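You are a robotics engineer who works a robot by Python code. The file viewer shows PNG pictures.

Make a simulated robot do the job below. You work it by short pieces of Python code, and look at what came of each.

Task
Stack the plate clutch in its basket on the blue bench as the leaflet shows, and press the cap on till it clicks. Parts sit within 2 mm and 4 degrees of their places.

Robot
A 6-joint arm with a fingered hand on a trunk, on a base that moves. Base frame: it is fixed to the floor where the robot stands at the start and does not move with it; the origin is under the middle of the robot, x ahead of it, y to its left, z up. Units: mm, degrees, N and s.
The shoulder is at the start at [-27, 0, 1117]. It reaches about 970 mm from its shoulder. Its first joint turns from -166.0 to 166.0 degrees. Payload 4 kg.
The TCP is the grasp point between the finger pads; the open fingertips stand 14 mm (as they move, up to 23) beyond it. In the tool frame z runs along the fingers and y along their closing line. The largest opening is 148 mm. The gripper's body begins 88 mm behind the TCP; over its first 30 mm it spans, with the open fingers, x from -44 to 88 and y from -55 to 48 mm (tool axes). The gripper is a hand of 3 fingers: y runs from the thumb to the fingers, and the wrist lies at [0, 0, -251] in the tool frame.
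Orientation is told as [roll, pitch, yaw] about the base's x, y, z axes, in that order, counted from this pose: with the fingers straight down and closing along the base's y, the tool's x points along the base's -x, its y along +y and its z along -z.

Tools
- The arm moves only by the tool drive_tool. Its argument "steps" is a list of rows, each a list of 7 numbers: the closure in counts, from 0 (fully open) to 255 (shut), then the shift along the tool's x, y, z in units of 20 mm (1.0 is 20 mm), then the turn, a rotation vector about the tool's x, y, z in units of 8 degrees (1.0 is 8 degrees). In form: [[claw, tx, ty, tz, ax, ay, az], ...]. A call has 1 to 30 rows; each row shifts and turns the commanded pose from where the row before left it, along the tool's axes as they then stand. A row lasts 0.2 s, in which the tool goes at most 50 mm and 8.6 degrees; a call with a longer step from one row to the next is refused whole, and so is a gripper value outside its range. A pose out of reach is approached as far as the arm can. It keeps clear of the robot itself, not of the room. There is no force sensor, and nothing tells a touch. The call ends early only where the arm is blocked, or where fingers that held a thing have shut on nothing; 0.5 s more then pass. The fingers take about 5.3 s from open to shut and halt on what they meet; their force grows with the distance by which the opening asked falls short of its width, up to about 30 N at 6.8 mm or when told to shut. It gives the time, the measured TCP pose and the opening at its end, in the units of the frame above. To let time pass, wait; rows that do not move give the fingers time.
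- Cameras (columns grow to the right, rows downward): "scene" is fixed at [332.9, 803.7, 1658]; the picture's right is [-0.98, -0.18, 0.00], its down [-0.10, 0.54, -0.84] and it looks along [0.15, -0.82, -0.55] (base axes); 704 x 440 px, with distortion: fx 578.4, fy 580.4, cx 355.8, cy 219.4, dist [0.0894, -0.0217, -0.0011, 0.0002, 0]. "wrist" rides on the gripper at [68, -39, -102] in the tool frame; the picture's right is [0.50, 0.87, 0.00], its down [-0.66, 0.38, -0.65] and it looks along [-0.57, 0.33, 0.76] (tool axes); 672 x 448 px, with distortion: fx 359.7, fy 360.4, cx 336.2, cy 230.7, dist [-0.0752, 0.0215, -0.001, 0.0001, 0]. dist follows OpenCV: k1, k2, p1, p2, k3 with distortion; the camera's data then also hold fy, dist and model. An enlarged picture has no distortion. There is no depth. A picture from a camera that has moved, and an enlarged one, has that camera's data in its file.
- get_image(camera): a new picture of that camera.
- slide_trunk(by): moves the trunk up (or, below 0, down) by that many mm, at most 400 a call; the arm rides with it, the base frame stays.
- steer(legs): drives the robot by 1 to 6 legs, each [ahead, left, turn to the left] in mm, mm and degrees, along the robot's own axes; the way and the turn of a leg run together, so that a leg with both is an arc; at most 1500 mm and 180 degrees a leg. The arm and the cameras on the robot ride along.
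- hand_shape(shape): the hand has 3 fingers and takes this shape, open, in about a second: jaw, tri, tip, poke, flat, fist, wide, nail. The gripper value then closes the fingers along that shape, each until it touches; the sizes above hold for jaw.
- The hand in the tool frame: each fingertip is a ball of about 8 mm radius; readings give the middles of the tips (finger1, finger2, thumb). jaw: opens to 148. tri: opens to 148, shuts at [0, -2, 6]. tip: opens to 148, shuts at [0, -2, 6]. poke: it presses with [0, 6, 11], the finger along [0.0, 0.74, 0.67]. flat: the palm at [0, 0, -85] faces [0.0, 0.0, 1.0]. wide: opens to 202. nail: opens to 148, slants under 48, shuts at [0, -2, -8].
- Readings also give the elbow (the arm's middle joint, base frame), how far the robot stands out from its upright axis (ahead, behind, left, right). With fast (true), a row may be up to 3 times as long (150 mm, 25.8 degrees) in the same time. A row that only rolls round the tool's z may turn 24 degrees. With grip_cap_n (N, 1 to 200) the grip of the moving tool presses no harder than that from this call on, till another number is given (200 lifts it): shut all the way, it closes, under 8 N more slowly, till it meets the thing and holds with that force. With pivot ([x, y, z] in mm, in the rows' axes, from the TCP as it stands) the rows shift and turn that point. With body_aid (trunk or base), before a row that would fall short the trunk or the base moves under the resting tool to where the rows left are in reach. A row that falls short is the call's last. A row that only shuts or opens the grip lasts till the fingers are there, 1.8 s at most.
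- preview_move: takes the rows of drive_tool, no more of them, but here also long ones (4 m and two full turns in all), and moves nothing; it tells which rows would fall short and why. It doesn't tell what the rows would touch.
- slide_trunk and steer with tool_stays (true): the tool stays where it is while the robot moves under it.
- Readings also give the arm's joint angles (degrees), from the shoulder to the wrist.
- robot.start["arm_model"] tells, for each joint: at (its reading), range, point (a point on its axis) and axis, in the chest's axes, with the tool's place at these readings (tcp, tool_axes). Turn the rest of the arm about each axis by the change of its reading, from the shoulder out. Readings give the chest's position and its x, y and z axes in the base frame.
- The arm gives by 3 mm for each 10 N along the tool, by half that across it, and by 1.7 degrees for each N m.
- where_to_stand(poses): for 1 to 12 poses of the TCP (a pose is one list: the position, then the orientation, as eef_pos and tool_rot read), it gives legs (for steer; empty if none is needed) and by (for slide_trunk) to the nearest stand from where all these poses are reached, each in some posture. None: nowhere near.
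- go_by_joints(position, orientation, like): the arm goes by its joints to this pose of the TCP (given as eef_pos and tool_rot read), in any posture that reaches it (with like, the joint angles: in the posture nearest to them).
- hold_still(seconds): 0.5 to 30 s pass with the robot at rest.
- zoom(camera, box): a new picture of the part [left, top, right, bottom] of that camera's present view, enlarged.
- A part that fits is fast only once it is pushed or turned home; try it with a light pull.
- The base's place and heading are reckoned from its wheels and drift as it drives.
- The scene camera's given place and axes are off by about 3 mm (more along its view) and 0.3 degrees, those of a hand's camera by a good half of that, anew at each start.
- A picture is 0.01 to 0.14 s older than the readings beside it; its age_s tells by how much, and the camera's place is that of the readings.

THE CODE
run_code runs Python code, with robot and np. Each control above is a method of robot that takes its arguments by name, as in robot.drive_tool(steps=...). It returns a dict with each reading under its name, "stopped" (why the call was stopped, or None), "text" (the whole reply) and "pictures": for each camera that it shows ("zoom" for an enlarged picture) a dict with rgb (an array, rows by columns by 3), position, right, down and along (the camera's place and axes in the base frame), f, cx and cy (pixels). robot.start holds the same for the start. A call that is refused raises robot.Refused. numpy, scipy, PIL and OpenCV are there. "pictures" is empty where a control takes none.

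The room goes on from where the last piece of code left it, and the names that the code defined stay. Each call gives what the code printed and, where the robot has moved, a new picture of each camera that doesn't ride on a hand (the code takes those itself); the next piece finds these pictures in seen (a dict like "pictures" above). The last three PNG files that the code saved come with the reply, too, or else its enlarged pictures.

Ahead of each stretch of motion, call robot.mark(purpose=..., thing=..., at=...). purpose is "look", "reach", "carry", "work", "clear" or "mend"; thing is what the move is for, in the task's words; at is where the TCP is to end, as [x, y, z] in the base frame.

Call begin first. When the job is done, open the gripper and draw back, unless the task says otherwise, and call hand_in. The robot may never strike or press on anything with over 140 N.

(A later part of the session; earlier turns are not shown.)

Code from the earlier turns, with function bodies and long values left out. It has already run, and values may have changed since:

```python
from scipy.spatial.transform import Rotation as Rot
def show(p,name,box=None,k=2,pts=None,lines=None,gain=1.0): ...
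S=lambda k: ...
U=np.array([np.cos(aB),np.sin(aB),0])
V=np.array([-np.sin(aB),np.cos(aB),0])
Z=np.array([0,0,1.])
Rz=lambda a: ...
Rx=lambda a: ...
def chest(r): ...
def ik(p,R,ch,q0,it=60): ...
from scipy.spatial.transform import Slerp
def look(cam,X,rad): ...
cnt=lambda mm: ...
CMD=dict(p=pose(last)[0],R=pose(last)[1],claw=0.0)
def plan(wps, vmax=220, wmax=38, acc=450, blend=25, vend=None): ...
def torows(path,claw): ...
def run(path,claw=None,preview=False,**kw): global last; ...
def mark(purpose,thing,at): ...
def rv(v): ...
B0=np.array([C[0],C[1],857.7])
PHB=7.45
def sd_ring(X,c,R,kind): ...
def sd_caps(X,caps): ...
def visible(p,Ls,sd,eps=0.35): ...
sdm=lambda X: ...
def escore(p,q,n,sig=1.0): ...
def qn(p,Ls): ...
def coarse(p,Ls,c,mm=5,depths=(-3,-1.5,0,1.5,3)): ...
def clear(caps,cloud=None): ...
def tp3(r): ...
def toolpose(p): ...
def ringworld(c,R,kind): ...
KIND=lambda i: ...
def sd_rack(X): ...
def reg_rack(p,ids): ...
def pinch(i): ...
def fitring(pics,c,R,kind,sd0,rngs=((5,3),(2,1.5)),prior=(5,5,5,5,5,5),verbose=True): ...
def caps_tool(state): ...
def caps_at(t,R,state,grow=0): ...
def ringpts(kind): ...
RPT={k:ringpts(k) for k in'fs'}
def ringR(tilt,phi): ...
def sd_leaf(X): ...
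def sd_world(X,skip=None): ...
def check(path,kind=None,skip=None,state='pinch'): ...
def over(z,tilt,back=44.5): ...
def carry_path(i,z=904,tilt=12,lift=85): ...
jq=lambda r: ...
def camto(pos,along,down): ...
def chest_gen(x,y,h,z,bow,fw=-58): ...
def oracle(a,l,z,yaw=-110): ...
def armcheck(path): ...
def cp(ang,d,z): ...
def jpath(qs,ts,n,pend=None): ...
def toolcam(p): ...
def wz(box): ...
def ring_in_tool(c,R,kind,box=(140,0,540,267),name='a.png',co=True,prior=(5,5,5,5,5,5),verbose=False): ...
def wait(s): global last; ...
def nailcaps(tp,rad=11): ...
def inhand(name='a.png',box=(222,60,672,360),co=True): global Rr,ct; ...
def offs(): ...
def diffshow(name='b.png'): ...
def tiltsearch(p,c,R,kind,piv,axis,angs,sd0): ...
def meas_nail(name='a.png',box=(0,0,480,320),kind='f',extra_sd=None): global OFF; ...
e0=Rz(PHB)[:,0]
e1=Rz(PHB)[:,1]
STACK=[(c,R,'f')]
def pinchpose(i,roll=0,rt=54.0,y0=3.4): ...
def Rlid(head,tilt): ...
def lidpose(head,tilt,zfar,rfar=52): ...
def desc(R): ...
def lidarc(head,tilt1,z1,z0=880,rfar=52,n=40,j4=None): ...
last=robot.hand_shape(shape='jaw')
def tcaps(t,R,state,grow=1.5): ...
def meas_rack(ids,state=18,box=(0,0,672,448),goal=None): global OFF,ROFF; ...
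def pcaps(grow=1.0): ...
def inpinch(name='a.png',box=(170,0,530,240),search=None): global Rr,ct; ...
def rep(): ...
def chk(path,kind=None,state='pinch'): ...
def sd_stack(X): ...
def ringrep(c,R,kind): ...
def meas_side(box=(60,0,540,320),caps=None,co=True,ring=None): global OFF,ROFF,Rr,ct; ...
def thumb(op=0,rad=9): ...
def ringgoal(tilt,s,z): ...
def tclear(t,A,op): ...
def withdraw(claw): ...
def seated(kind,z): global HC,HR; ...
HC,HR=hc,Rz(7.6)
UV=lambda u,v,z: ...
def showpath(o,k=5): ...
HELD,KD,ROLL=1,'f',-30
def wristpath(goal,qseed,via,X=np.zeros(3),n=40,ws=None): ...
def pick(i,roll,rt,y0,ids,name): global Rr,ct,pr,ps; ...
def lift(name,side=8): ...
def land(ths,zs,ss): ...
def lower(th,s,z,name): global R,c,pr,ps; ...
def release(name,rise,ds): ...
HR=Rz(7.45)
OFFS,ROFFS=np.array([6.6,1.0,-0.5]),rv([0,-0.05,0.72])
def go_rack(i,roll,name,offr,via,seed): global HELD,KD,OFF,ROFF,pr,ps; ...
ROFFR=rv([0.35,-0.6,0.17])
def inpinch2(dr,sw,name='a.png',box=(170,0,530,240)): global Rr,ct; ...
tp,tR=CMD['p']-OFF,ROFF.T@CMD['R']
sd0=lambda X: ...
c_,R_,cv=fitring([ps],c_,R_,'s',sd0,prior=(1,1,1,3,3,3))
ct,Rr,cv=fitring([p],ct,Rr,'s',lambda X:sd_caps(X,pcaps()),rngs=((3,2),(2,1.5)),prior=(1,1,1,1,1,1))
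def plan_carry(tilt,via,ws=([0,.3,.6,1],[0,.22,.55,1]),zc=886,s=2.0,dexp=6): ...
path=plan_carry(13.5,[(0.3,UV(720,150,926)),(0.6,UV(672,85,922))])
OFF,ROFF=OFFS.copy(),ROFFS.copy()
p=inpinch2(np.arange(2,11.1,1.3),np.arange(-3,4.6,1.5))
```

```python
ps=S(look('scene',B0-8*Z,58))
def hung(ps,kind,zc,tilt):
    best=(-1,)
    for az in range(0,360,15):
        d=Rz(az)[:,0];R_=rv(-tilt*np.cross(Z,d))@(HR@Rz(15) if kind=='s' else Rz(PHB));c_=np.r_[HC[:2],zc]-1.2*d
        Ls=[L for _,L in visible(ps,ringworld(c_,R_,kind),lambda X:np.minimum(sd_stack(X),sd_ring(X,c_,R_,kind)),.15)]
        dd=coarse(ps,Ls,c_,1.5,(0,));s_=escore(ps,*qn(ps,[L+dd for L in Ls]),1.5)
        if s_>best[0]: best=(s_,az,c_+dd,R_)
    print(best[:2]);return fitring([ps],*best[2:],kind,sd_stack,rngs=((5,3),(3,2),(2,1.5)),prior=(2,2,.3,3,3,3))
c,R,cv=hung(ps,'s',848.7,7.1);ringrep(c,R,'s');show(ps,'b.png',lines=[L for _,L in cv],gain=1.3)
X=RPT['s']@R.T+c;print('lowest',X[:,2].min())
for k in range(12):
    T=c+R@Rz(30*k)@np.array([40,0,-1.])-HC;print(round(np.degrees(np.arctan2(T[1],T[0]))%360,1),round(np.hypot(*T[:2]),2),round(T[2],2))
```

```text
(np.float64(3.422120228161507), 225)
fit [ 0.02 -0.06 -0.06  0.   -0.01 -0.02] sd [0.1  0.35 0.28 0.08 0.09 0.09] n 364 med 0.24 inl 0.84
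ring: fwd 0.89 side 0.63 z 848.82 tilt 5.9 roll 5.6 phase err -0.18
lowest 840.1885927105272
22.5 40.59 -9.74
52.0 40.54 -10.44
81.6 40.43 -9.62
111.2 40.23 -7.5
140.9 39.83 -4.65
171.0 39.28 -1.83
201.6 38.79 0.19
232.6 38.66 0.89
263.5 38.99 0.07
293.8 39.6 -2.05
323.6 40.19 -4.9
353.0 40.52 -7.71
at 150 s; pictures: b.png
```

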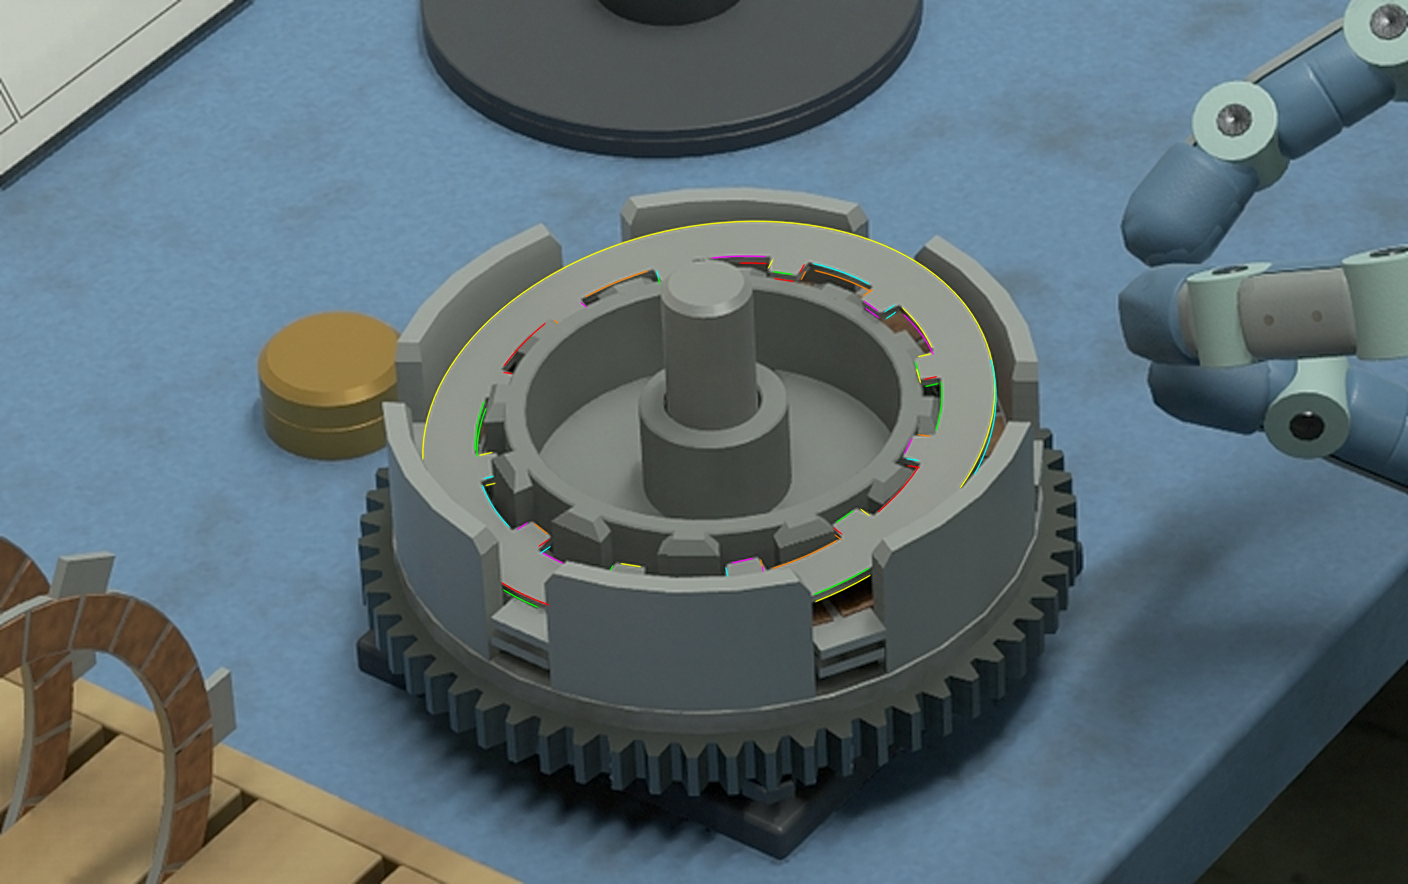

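```python
n=R[:,2]*np.sign(R[2,2]);top=lambda X:c[2]+(1-(X-c)[:2]@n[:2])/n[2]
dn=Rz(231)[:,0];Pn=np.r_[HC[:2],0]+45*Rz(218)[:,0];Pn[2]=top(Pn)+8;print(Pn)
TB=np.array([0,-14.7,5.9]);An=Rlid(3,46);tn=Pn-An@TB
for d,dz in((-2.5,5),(-2.5,0.5),(0,-0.6),(2.5,-1.6)): print(d,tclear(tn+d*dn+dz*Z,An,13))
OFF=np.array([6.0,1.2,-0.6]);g=(tn-3*dn+7*Z+OFF,ROFF@An)
o=wristpath(g,[50,25,138,-50,-40,15],[(0.5,(CMD['p']+g[0])/2+12*Z)]);showpath(o,10)
path=plan([a[:2] for a in o],vmax=100,wmax=30,blend=4);chk(path,None,14);run(path,preview=True)
mark('mend','second steel plate',g[0]);run(path)
c,R,pr,ps=meas_side(box=(0,0,480,320),caps=[(a,b,r+1) for a,b,r in caps_tool(14)],ring=(c,R))
```

```text
[ 568.61 -216.3   864.26]
-2.5 5.979093204201936
-2.5 1.6631562846450958
0 -0.053804890803476724
2.5 -1.7064630243717565
[566.  14. 891.] [10.1 20.5  1. ] [ 68.  48. 134. -67. -78.  -0.]
[582.  17. 895.] [ 8.9 29.4  1.8] [ 64.  41. 134. -65. -66.   8.]
[598.  20. 893.] [ 6.5 37.8  1.6] [ 60.  36. 132. -63. -54.  15.]
[615.  23. 886.] [ 3.6 45.7  0.3] [ 55.  33. 129. -62. -42.  22.]
hand  [17.5  9.1  9.8 12.4 11.4  7.6  4.4]
plate [99. 99. 99. 99. 99. 99. 99.]
7 every row is in reach
fingertips at the last pose, as now bent (base frame): [[589.0, -200.0, 888.0], [591.0, -224.0, 887.0], [575.0, -213.0, 872.0]]
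rows 7 t 152.5 pos [ 580.6 -212.8  885.3] err [-2.36 -0.37  0.19] rot err [ 0.01  0.19 -0.2 ] open 13.6 [[12.9, 6.3, 5.1], [-12.0, 7.3, 6.1], [0.1, -14.6, 5.7]]
fit [ 0.03  0.   -0.02  0.01 -0.01  0.03] sd [0.15 0.06 0.09 0.06 0.07 0.06] n 323 med 0.25 inl 0.82
tool [ 575.63 -213.36  884.71] [ 3.  46.   0.3] OFF [7.33 0.92 0.4 ] ROFF [-0.04 -0.28  0.58] woff [2.39 3.06 0.6 ]
fit [-0.01  0.03  0.    0.01 -0.01 -0.02] sd [0.05 0.06 0.05 0.06 0.05 0.07] n 471 med 0.24 inl 0.83
ring: fwd 0.81 side 1.13 z 849.22 tilt 5.8 roll 5.6 phase err -0.13
at 152 s; pictures: scene, a.png, b.png
```

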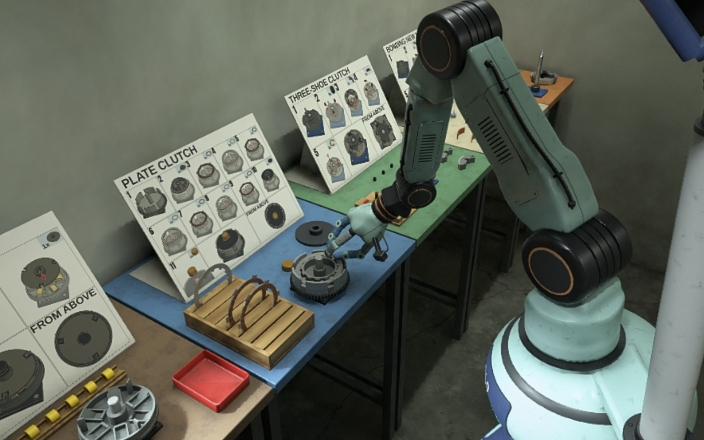

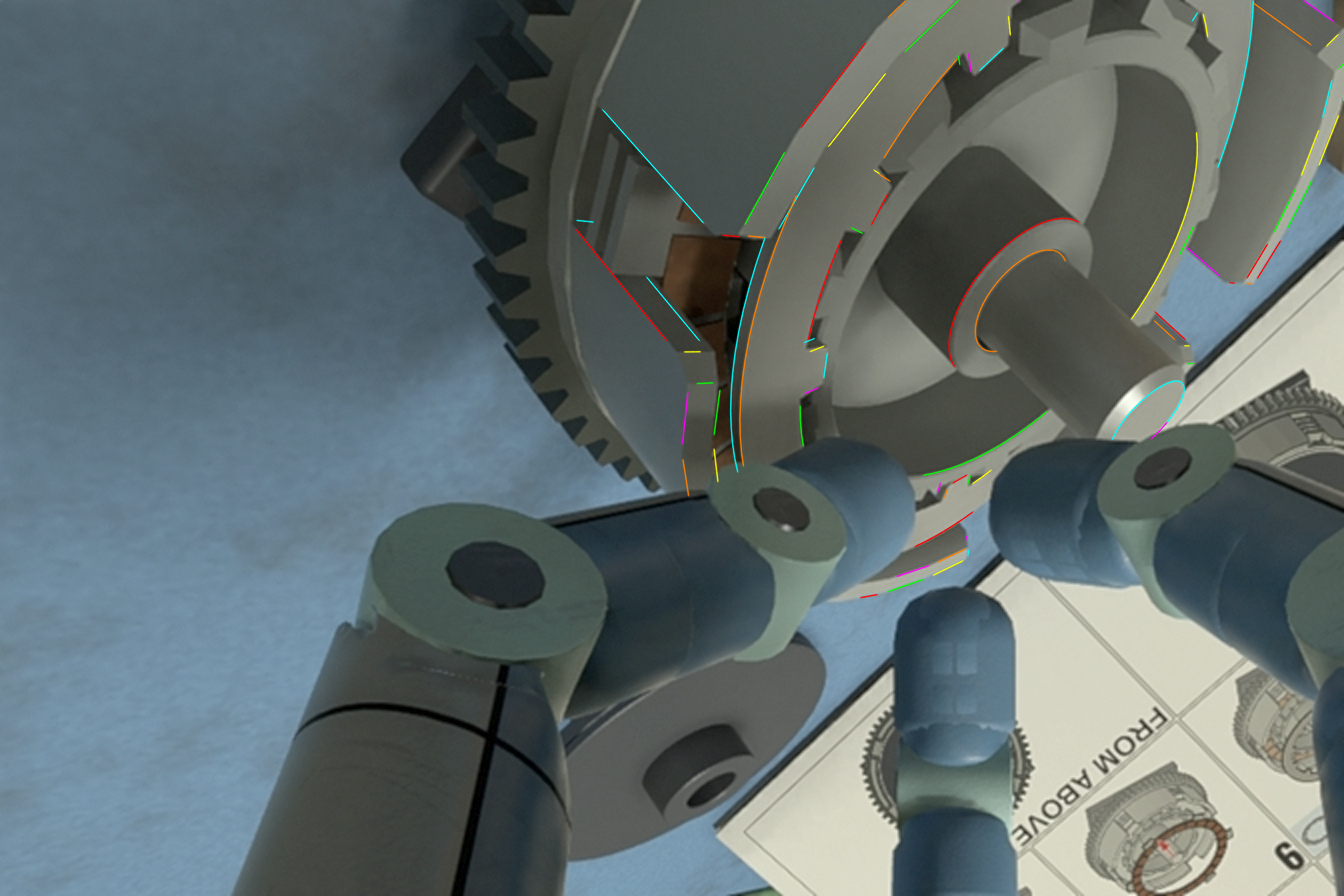

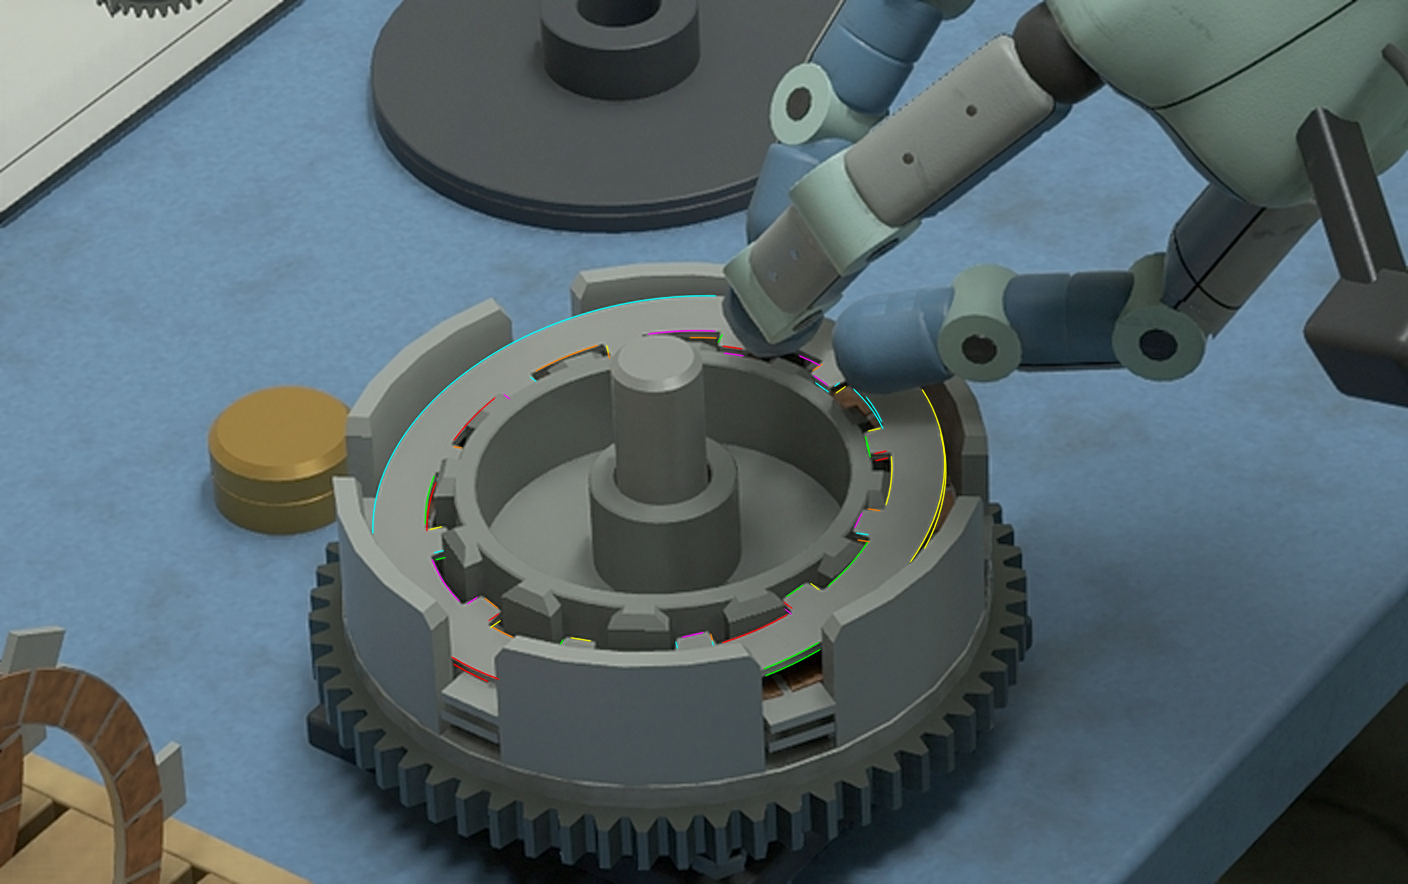

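```python
n=R[:,2]*np.sign(R[2,2]);Pn[2]=top(Pn)+8
An=Rlid(0,56);tn=Pn-An@TB
st_=[(-2.5,0.8),(0,-0.5),(2.5,-1.4)]
print([round(tclear(tn+d*dn+dz*Z,An,13),1) for d,dz in st_])
W_=[(tn+d*dn+dz*Z+OFF,ROFF@An) for d,dz in st_]
path=plan([W_[0],(*W_[1],6),(*W_[2],6)],vmax=20,wmax=16,blend=1);chk(path,None,14);run(path,preview=True)
mark('mend','second steel plate',W_[-1][0]);run(path)
st,hc,hR=seated('s',842.05)
```

```text
[np.float64(4.3), np.float64(2.1), np.float64(0.1)]
hand  [ 3.5  2.4  0.8  0.5  0.9 -0.1 -1.2 -1.7]
plate [99. 99. 99. 99. 99. 99. 99. 99.]
8 every row is in reach
fingertips at the last pose, as now bent (base frame): [[591.0, -205.0, 877.0], [591.0, -230.0, 877.0], [573.0, -218.0, 865.0]]
rows 8 t 154.4 pos [ 581.9 -216.7  877.5] err [-1.36  0.62  0.74] rot err [-0.36  0.17 -0.08] open 13.5 [[13.7, 7.2, 6.1], [-12.0, 7.3, 6.1], [-0.2, -13.3, 6.0]]
fit [-0.01  0.11 -0.01  0.13 -0.13  0.42] sd [0.15 0.38 0.29 0.16 0.22 0.29] n 92 med 0.31 inl 0.78
ring: fwd 0.87 side 0.47 z 842.05 tilt -2.6 roll 0.1 phase err 0.63
hub [-0.15 -0.44 -5.1 ] [-0.01  0.01  5.64]
at 154 s; pictures: scene, a.png, b.png, c.png
```

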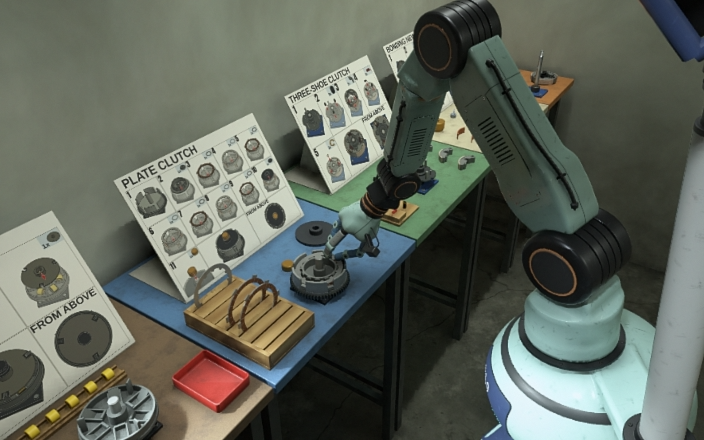

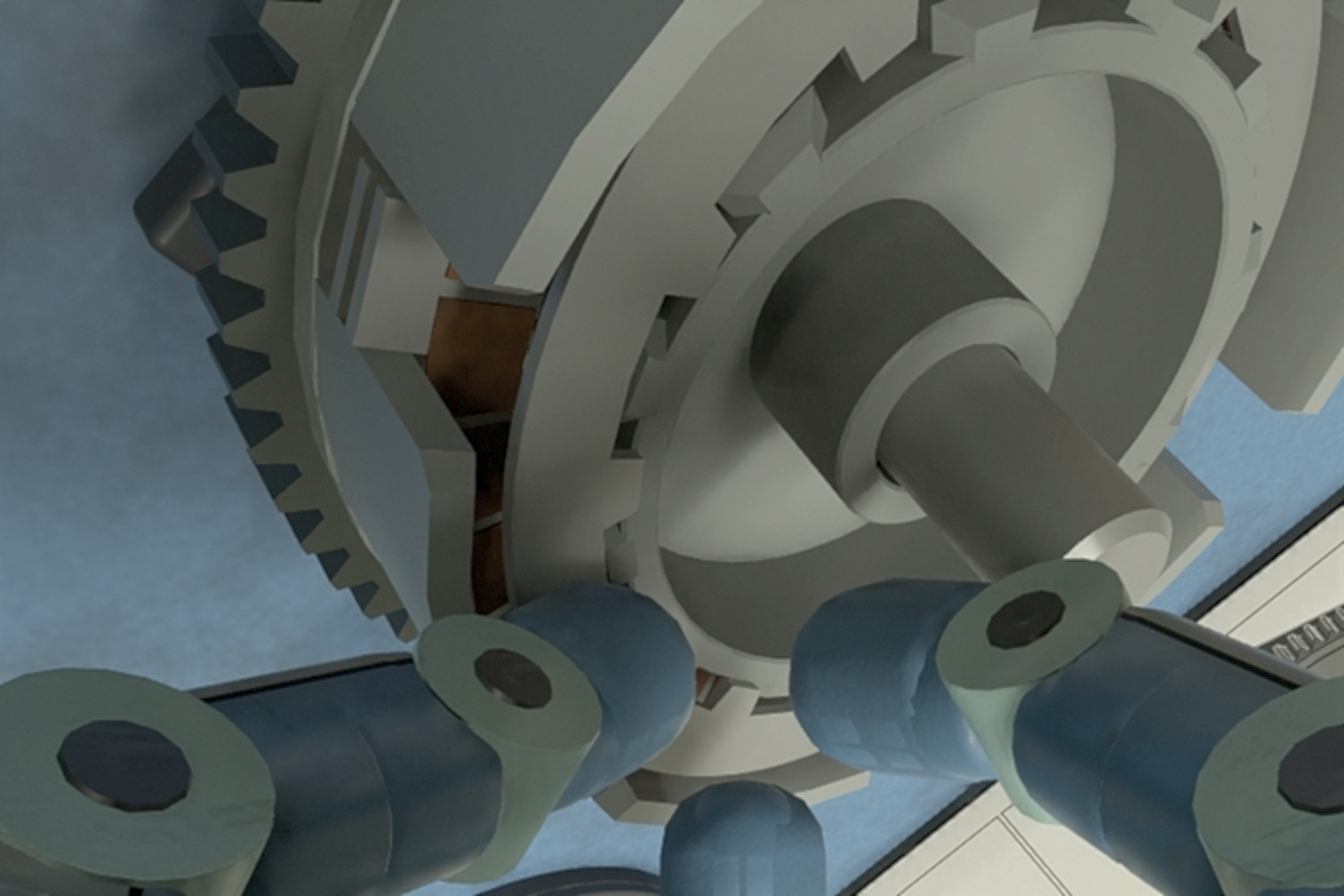

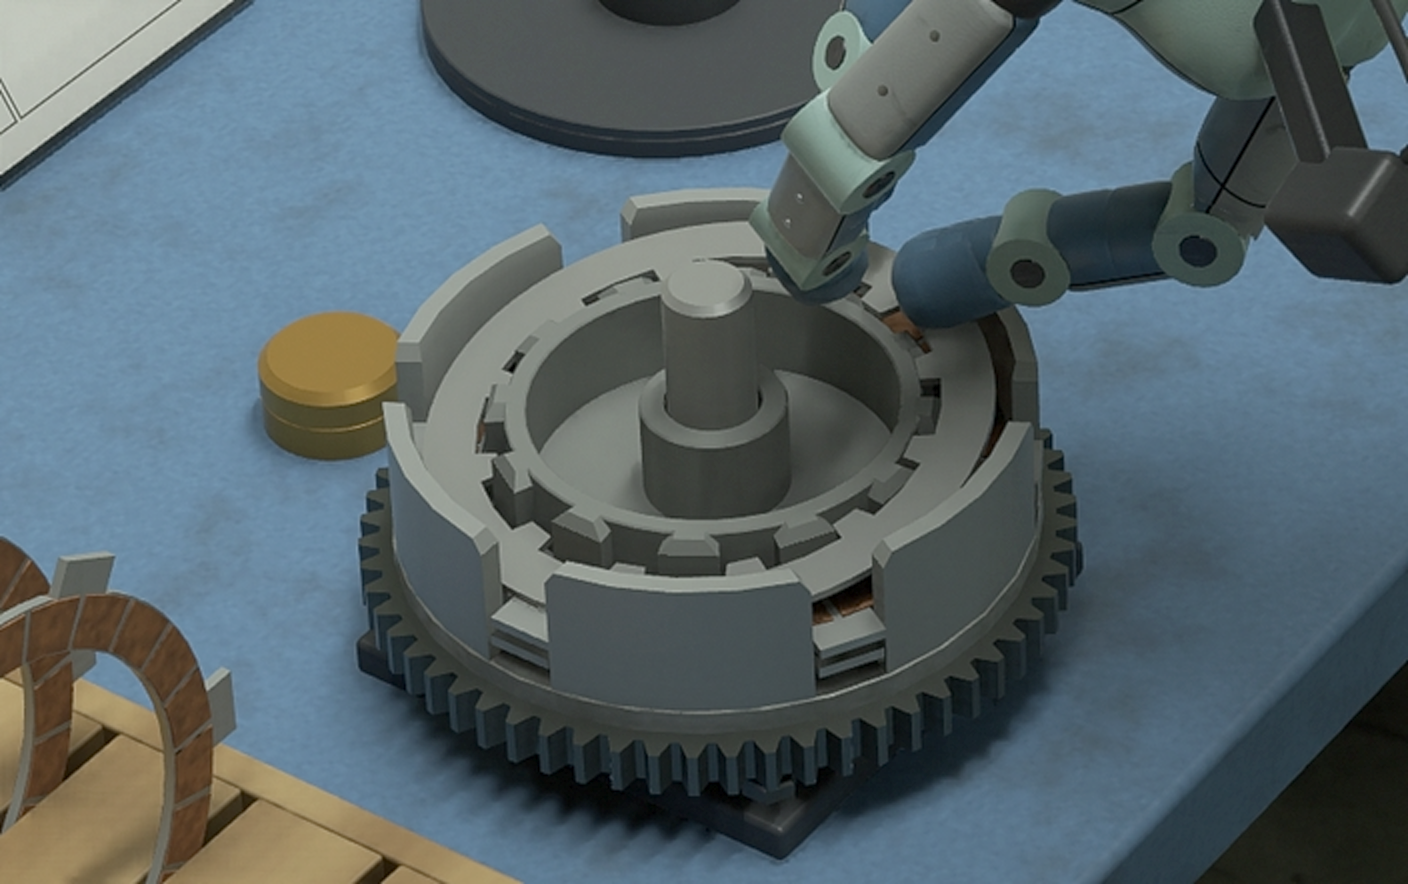

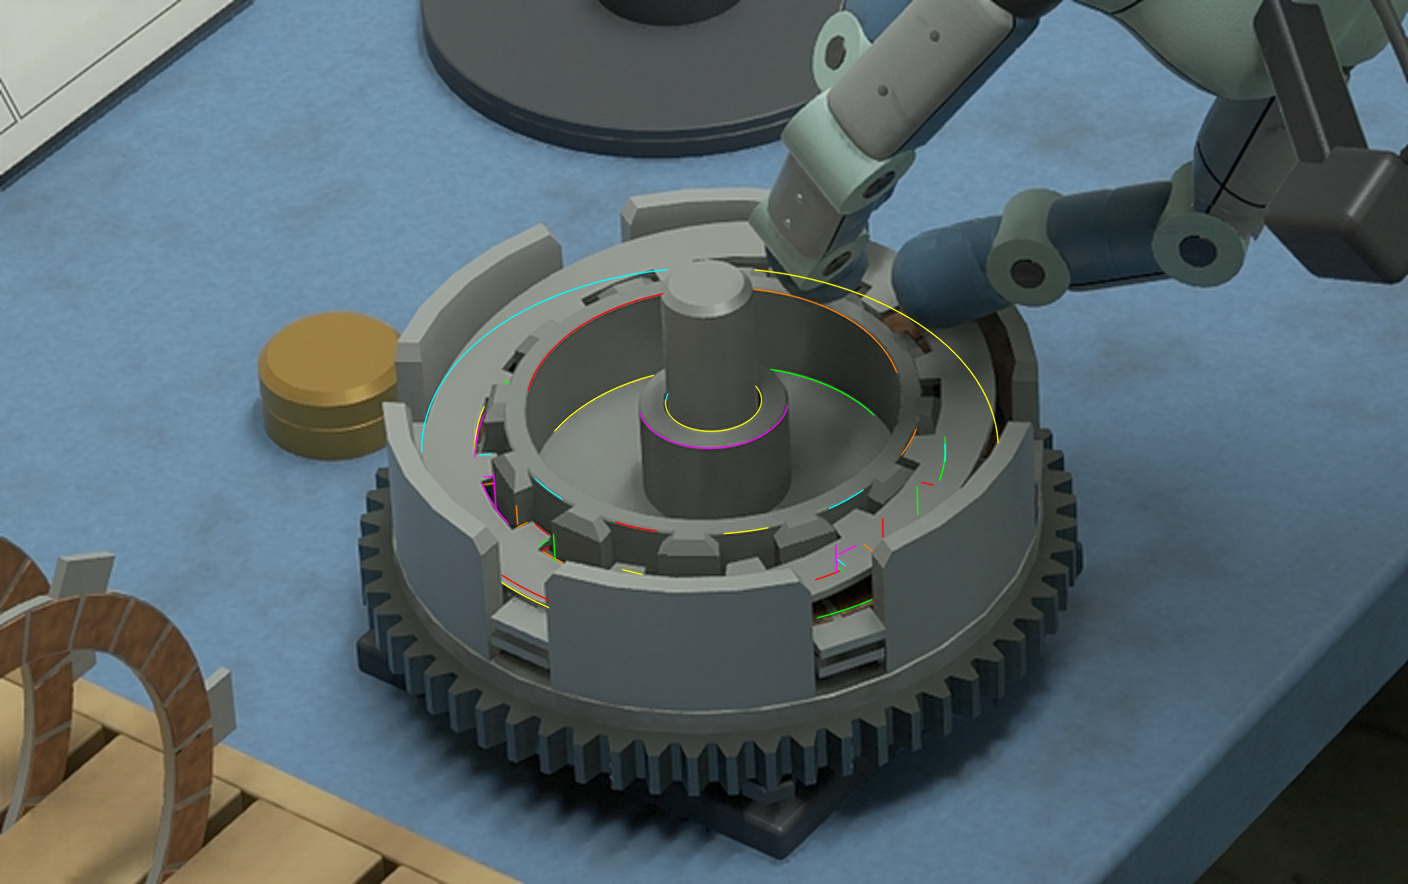

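```python
c,R,pr,ps=meas_side(box=(0,0,480,320),caps=[(a,b,r+1) for a,b,r in caps_tool(14)],ring=(c,R))
tp,tR=toolpose(pr)
for T in last['fingertips']:
    X=tp+tR@T;Y=X-HC;print(X,'r %.1f az %.1f over ring %.1f'%(np.hypot(*Y[:2]),np.degrees(np.arctan2(Y[1],Y[0]))%360,X[2]-top(X)-8))
print(tclear(tp,tR,10.5))
pz=robot.zoom(camera='wrist',box=[230.,120,350,200])['pictures']['zoom'];show(pz,'a.png',gain=1.8)
```

```text
fit [ 0.07 -0.06 -0.07 -0.01 -0.02  0.02] sd [0.14 0.07 0.11 0.09 0.09 0.07] n 242 med 0.25 inl 0.88
tool [ 577.32 -218.    876.99] [ 0.1 55.8 -0.4] OFF [ 5.94  0.68 -0.23] ROFF [ 0.4  -0.09  0.44] woff [3.07 2.72 0.97]
fit [ 0.    0.06 -0.   -0.01  0.01 -0.  ] sd [0.05 0.07 0.06 0.07 0.06 0.07] n 444 med 0.25 inl 0.84
ring: fwd 0.82 side 1.20 z 849.28 tilt 5.8 roll 5.5 phase err -0.09
[ 586.67 -204.29  875.88] r 23.4 az 222.0 over ring 14.1
[ 586.82 -229.99  876.14] r 44.8 az 247.4 over ring 11.5
[ 569.69 -218.32  864.56] r 45.4 az 220.8 over ring -0.3
2.2427716595869356
at 154 s; pictures: b.png, a.png
```

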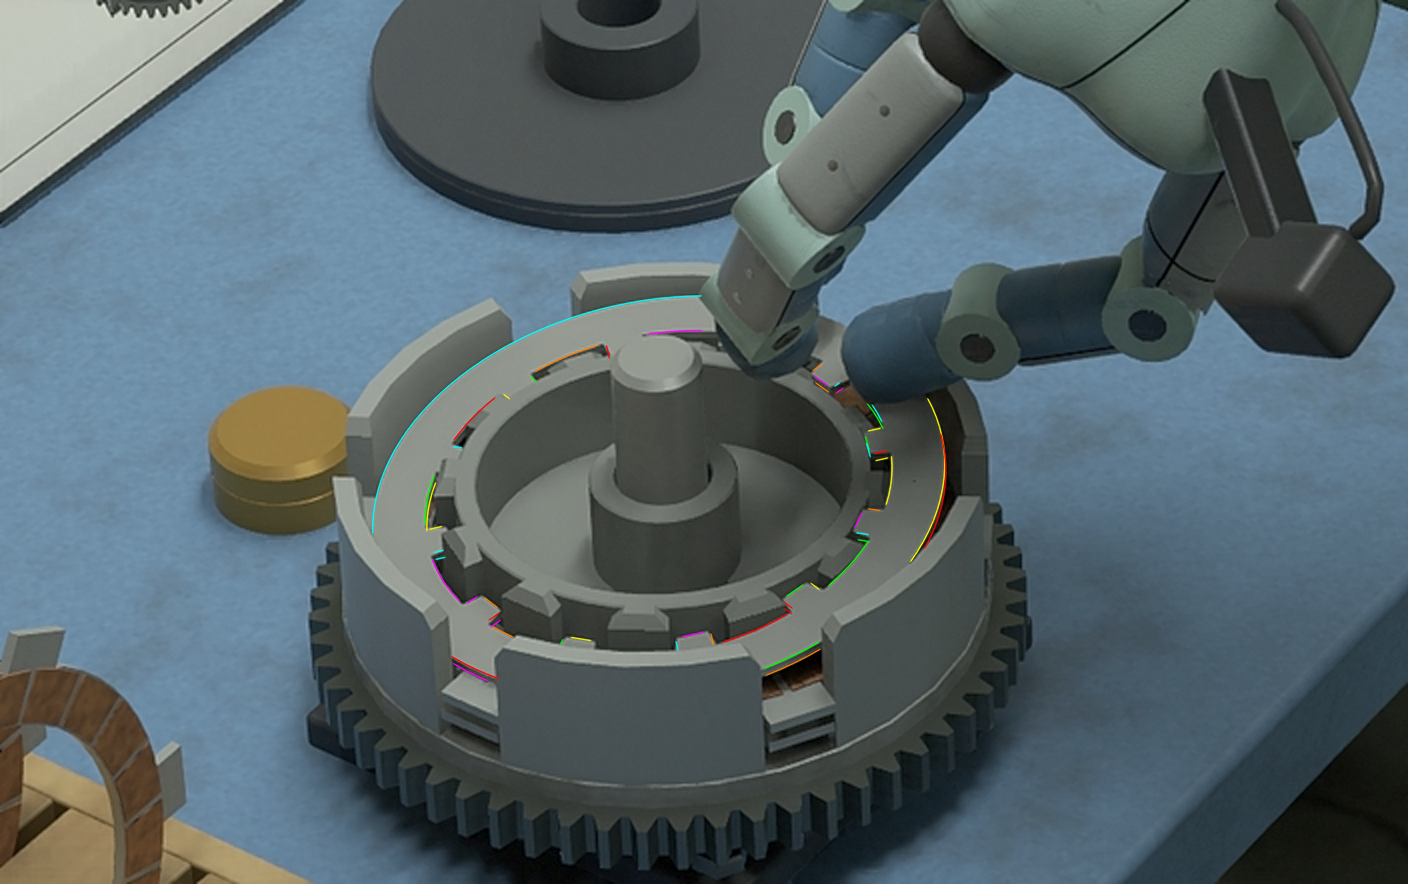

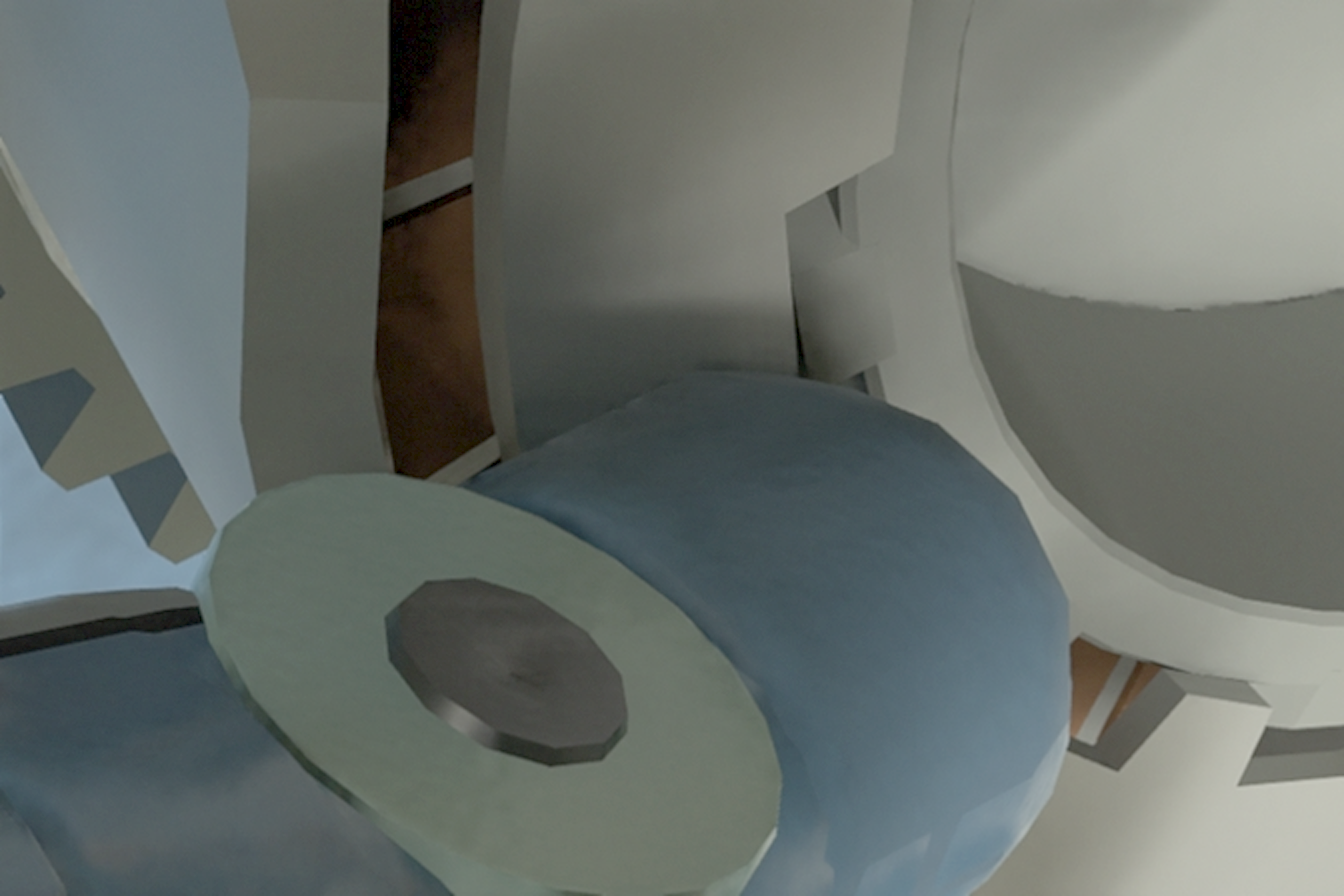

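```python
b0=CMD['p']+CMD['R']@TB;W_=[]
for d,dz,tl in((0.7,-1.5,2),(2.6,-2.1,8)):
    A=rv([0,tl,0])@CMD['R'];W_.append((b0+d*dn+dz*Z-A@TB,A));print(tclear(W_[-1][0]-OFF,ROFF.T@A,12))
path=plan(W_,vmax=6,wmax=9,blend=0.5)
mark('mend','second steel plate',W_[-1][0]);run(path)
st,hc,hR=seated('s',842.05)
```

```text
0.2280513563310098
-0.8313766658618658
rows 5 t 155.8 pos [ 581.3 -220.5  875.1] err [-2.06 -1.16  1.79] rot err [ 0.06  0.08 -0.18] open 14.8 [[13.7, 7.2, 6.1], [-12.0, 7.3, 6.1], [0.3, -14.0, 5.9]]
fit [-0.08 -0.03 -0.05  0.06 -0.03 -0.13] sd [0.11 0.36 0.29 0.11 0.12 0.17] n 168 med 0.25 inl 0.85
ring: fwd -0.81 side 0.24 z 841.96 tilt 0.3 roll -0.1 phase err -1.88
hub [-0.1  -0.41 -5.1 ] [-0.    0.02  7.65]
at 156 s; pictures: scene, a.png, b.png, c.png
```

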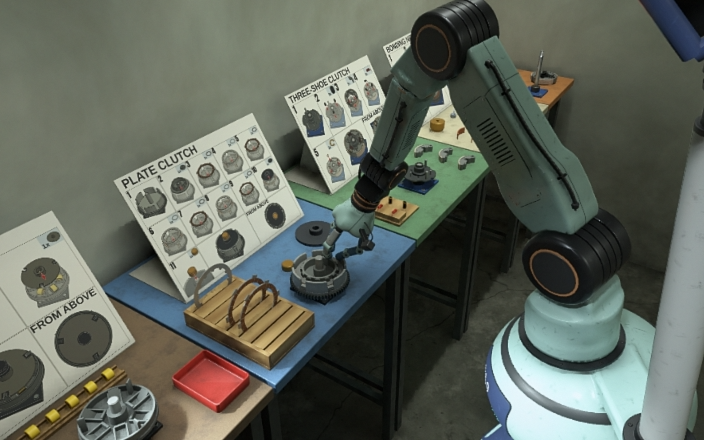

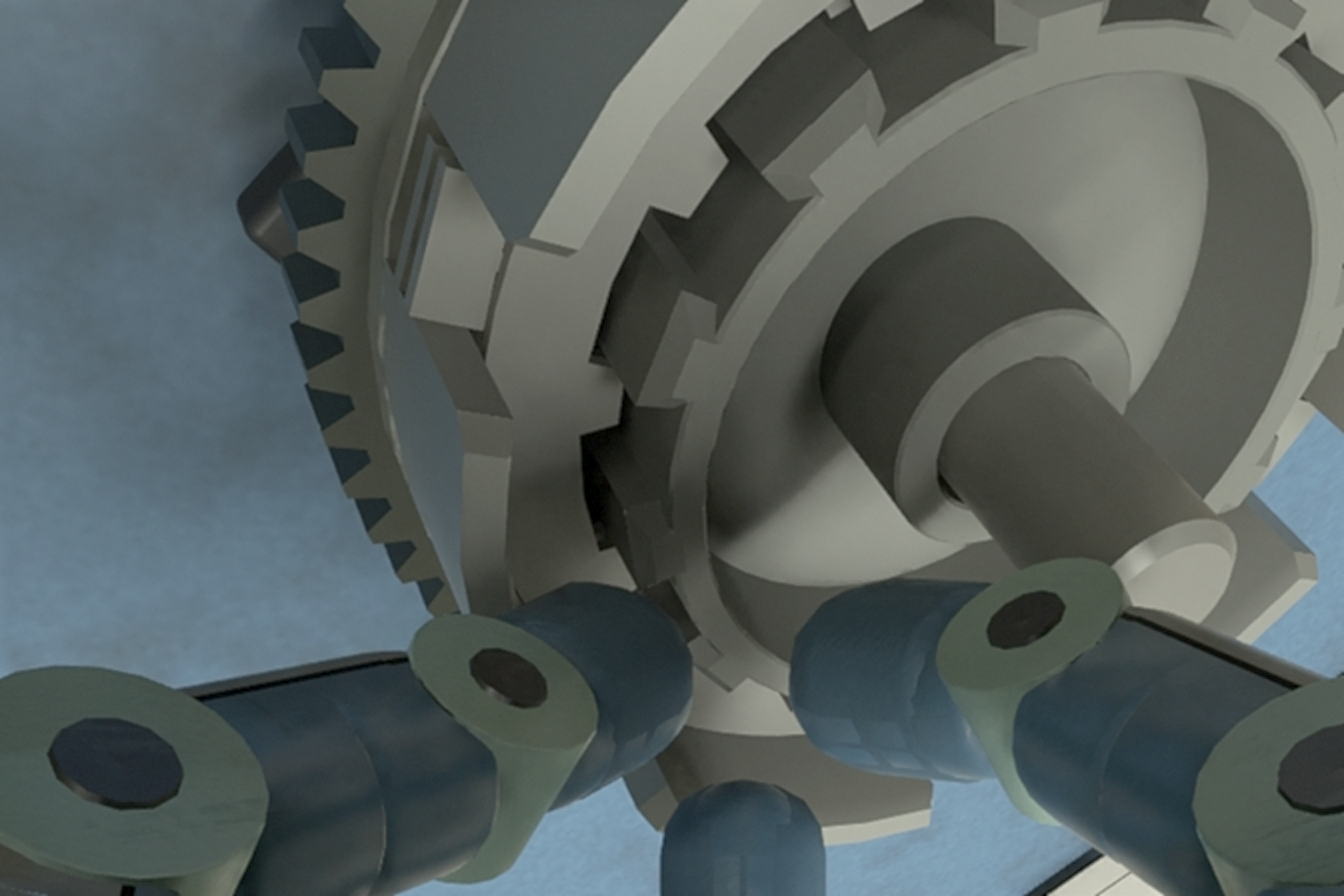

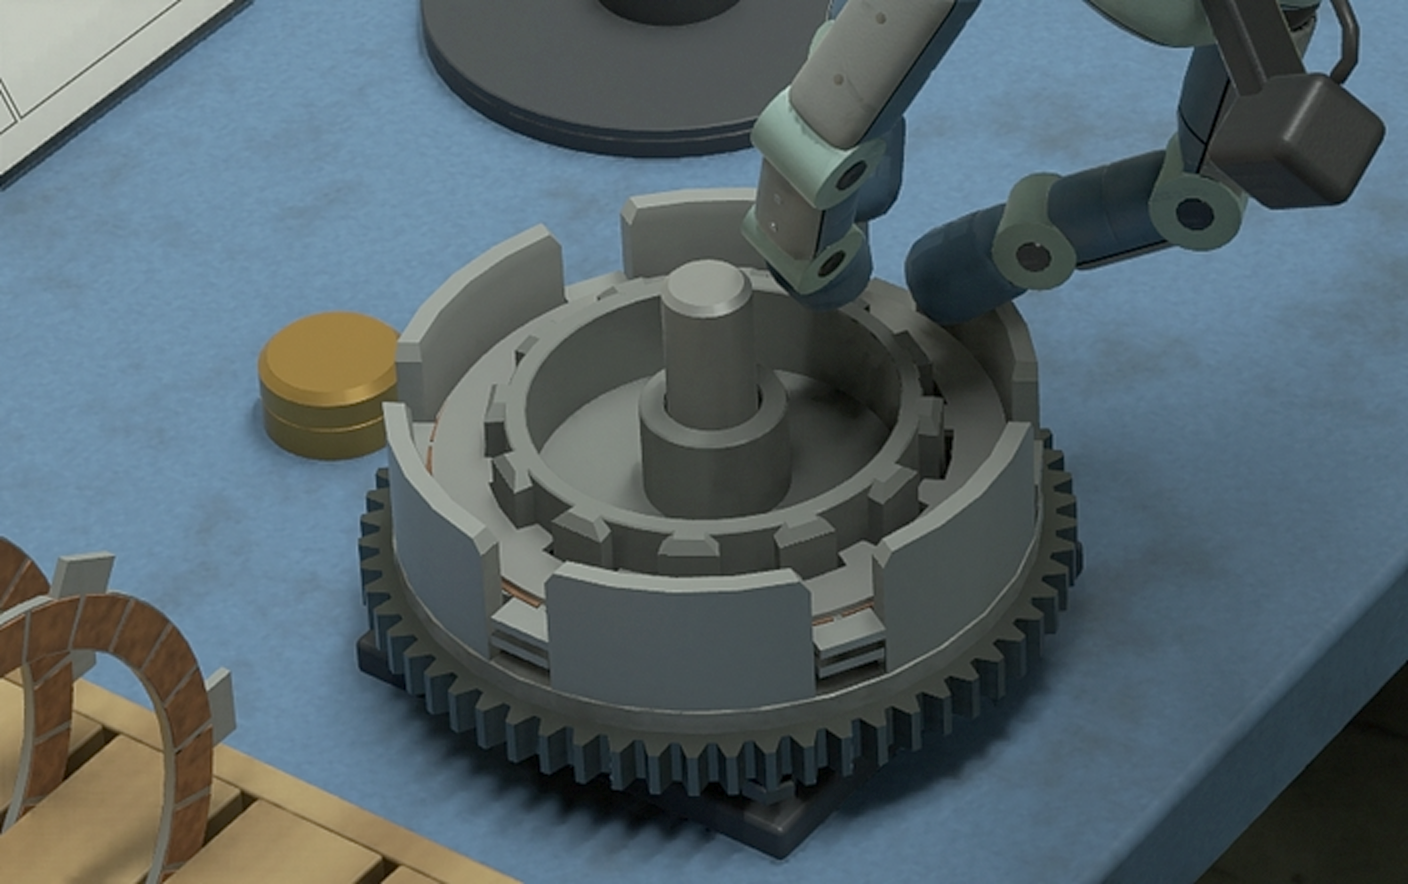

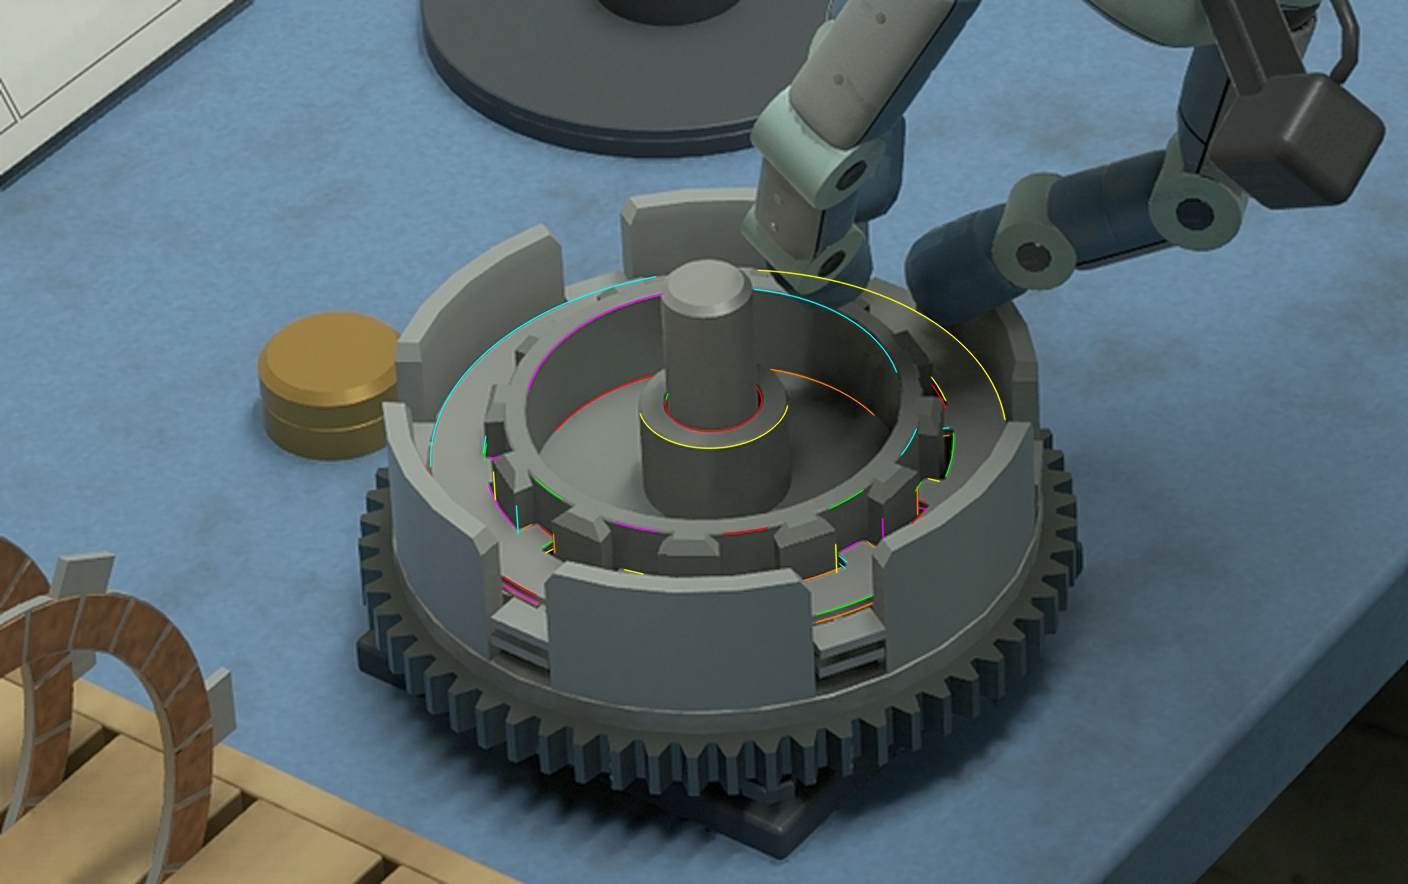

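```python
STACK.append(st);HC=hc;HR=Rz(7.55);print(last['joint angles'],(CMD['p']-OFF)@np.c_[U,V,Z])
HELD,KD=2,'f';offr=np.array([5.5,0.9,0.4])
t,A=pinchpose(2,-30,55,3);hov=(t+offr-34*A[:,2],ROFFR@A)
o=wristpath(hov,[33,33,104,49,48,-36],[(0.25,UV(618,24,910)+OFF),(0.65,UV(632,105,952)+OFF)]);showpath(o)
path=plan([a[:2] for a in o],vmax=200,wmax=36,blend=4);chk(path,None,20);print(robot.preview_move(steps=torows(path,cnt(23)))['text'])
path2=plan([(CMD['p']+30*Z,CMD['R'],80),(UV(632,120,955)+OFF,Slerp([0,1],Rot.from_matrix([CMD['R'],hov[1]]))(.62).as_matrix()),hov],vmax=200,wmax=36,blend=20)
q=jq(last);ch=chest(last)
for a,B in path2: q=ik(a,B,ch,q)[0];print(q.round(0))
```

```text
[49.1, 29.9, 0.0, 121.0, -94.9, -21.4, 62.7] [617.67  17.7  873.54]
[618.  20. 893.] [-6.2 63.7 -6. ] [ 44.  26. 125. -76. -12.  52.]
[618.  24. 910.] [-11.7  64.9 -10.7] [ 40.  23. 125. -59.  -2.  42.]
[620.  39. 927.] [-15.4  67.2 -13. ] [ 35.  20. 123. -41.   7.  31.]
[625.  67. 943.] [-17.3  70.7 -11.9] [ 31.  20. 119. -24.  16.  18.]
[631.  99. 952.] [-17.8  75.6  -6.9] [ 30.  21. 112.  -7.  26.   5.]
[636. 129. 952.] [-18.1  80.9   2. ] [ 31.  23. 106.  11.  35.  -9.]
[641. 162. 949.] [-19.3  85.4  14.8] [ 33.  27. 100.  28.  45. -21.]
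[646. 198. 941.] [-22.1  89.5  30.6] [ 36.  33.  96.  45.  54. -33.]
hand  [-3.3 -0.5  3.6 17.5 29.7 46.  52.4 48.4 39.9 31.4 22.6 16.3 13.7]
plate [99. 99. 99. 99. 99. 99. 99. 99. 99. 99. 99. 99. 99.]
would fall short: row 4, 5, 6, 7 (row 4: the arm can't take that pose from this posture; short by 10.0 mm and 3.0 degrees; another posture of the arm reaches the last pose; with body_aid the robot looks for a place from which the rows are in reach)
fingertips at the last pose, as now bent (base frame): [[690.0, -53.0, 943.0], [682.0, -73.0, 931.0], [666.0, -56.0, 938.0]]
[ 49.  29. 121. -96. -21.  64.]
[  49.   27.  121. -102.  -22.   71.]
[  48.   26.  120. -110.  -23.   81.]
[  46.   25.  117. -123.  -27.  100.]
[  44.   25.  113. -132.  -34.  116.]
[  42.   25.  109. -137.  -40.  127.]
[  40.   27.  104. -138.  -46.  136.]
[  38.   30.  100. -136.  -50.  142.]
[  36.   32.   97. -135.  -53.  146.]
[  36.   33.   97. -135.  -54.  147.]
at 156 s; pictures: scene
```

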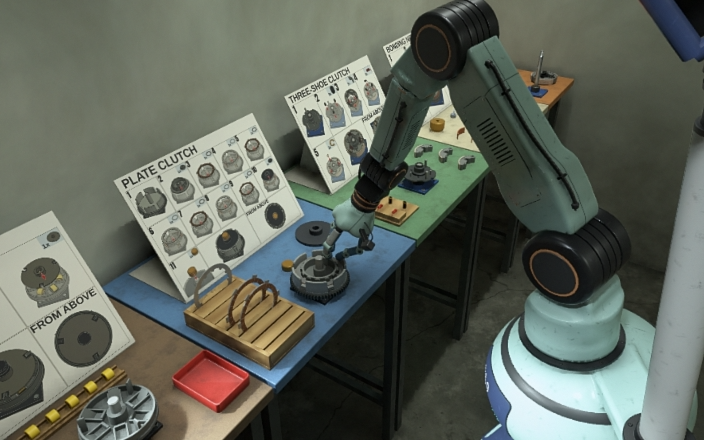

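```python
path2=plan([(CMD['p']+38*Z,CMD['R'],90),(UV(632,105,955)+OFF,Slerp([0,1],Rot.from_matrix([CMD['R'],hov[1]]))(.58).as_matrix()),hov],vmax=170,wmax=30,blend=20)
cl=lambda i,a:cnt(14) if i<2 else cnt(23)
chk(path2,None,14);txt=robot.preview_move(steps=torows(path2+[(t+offr,hov[1]),(t+offr+46*Z-8*V,hov[1])],cl))['text'];print(txt);assert 'every row' in txt
mark('reach','third friction plate',t+offr);run(path2,cl);print(last['joint angles'])
OFF,ROFF=offr.copy(),ROFFR.copy()
pr,ps=meas_rack([2,3,6],state=23,box=(100,0,600,333))
```

```text
hand  [-0.1  5.4 14.6 18.2 28.3 39.5 49.8 52.  33.5 18.9 13.8]
plate [99. 99. 99. 99. 99. 99. 99. 99. 99. 99. 99.]
every row is in reach
fingertips at the last pose, as now bent (base frame): [[693.0, -45.0, 960.0], [685.0, -65.0, 947.0], [669.0, -48.0, 954.0]]
rows 11 t 158.5 pos [679.7 -64.1 942. ] err [ 1.43 -0.43  0.95] rot err [-0.11  0.41 -0.02] open 24.1 [[16.1, 9.1, 6.4], [-16.9, 10.2, 6.4], [0.5, -18.9, 5.1]]
[35.8, 33.4, 0.0, 96.0, -135.3, -54.5, 148.2]
fit [ 0.08  0.03 -0.18  0.07 -0.07 -0.01] sd [0.07 0.06 0.12 0.09 0.05 0.03] n 638 med 0.27 inl 0.79
OFF [4.32 1.18 0.36] ROFF [ 0.21 -0.83  0.17]
at 158 s; pictures: scene, a.png, b.png
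```

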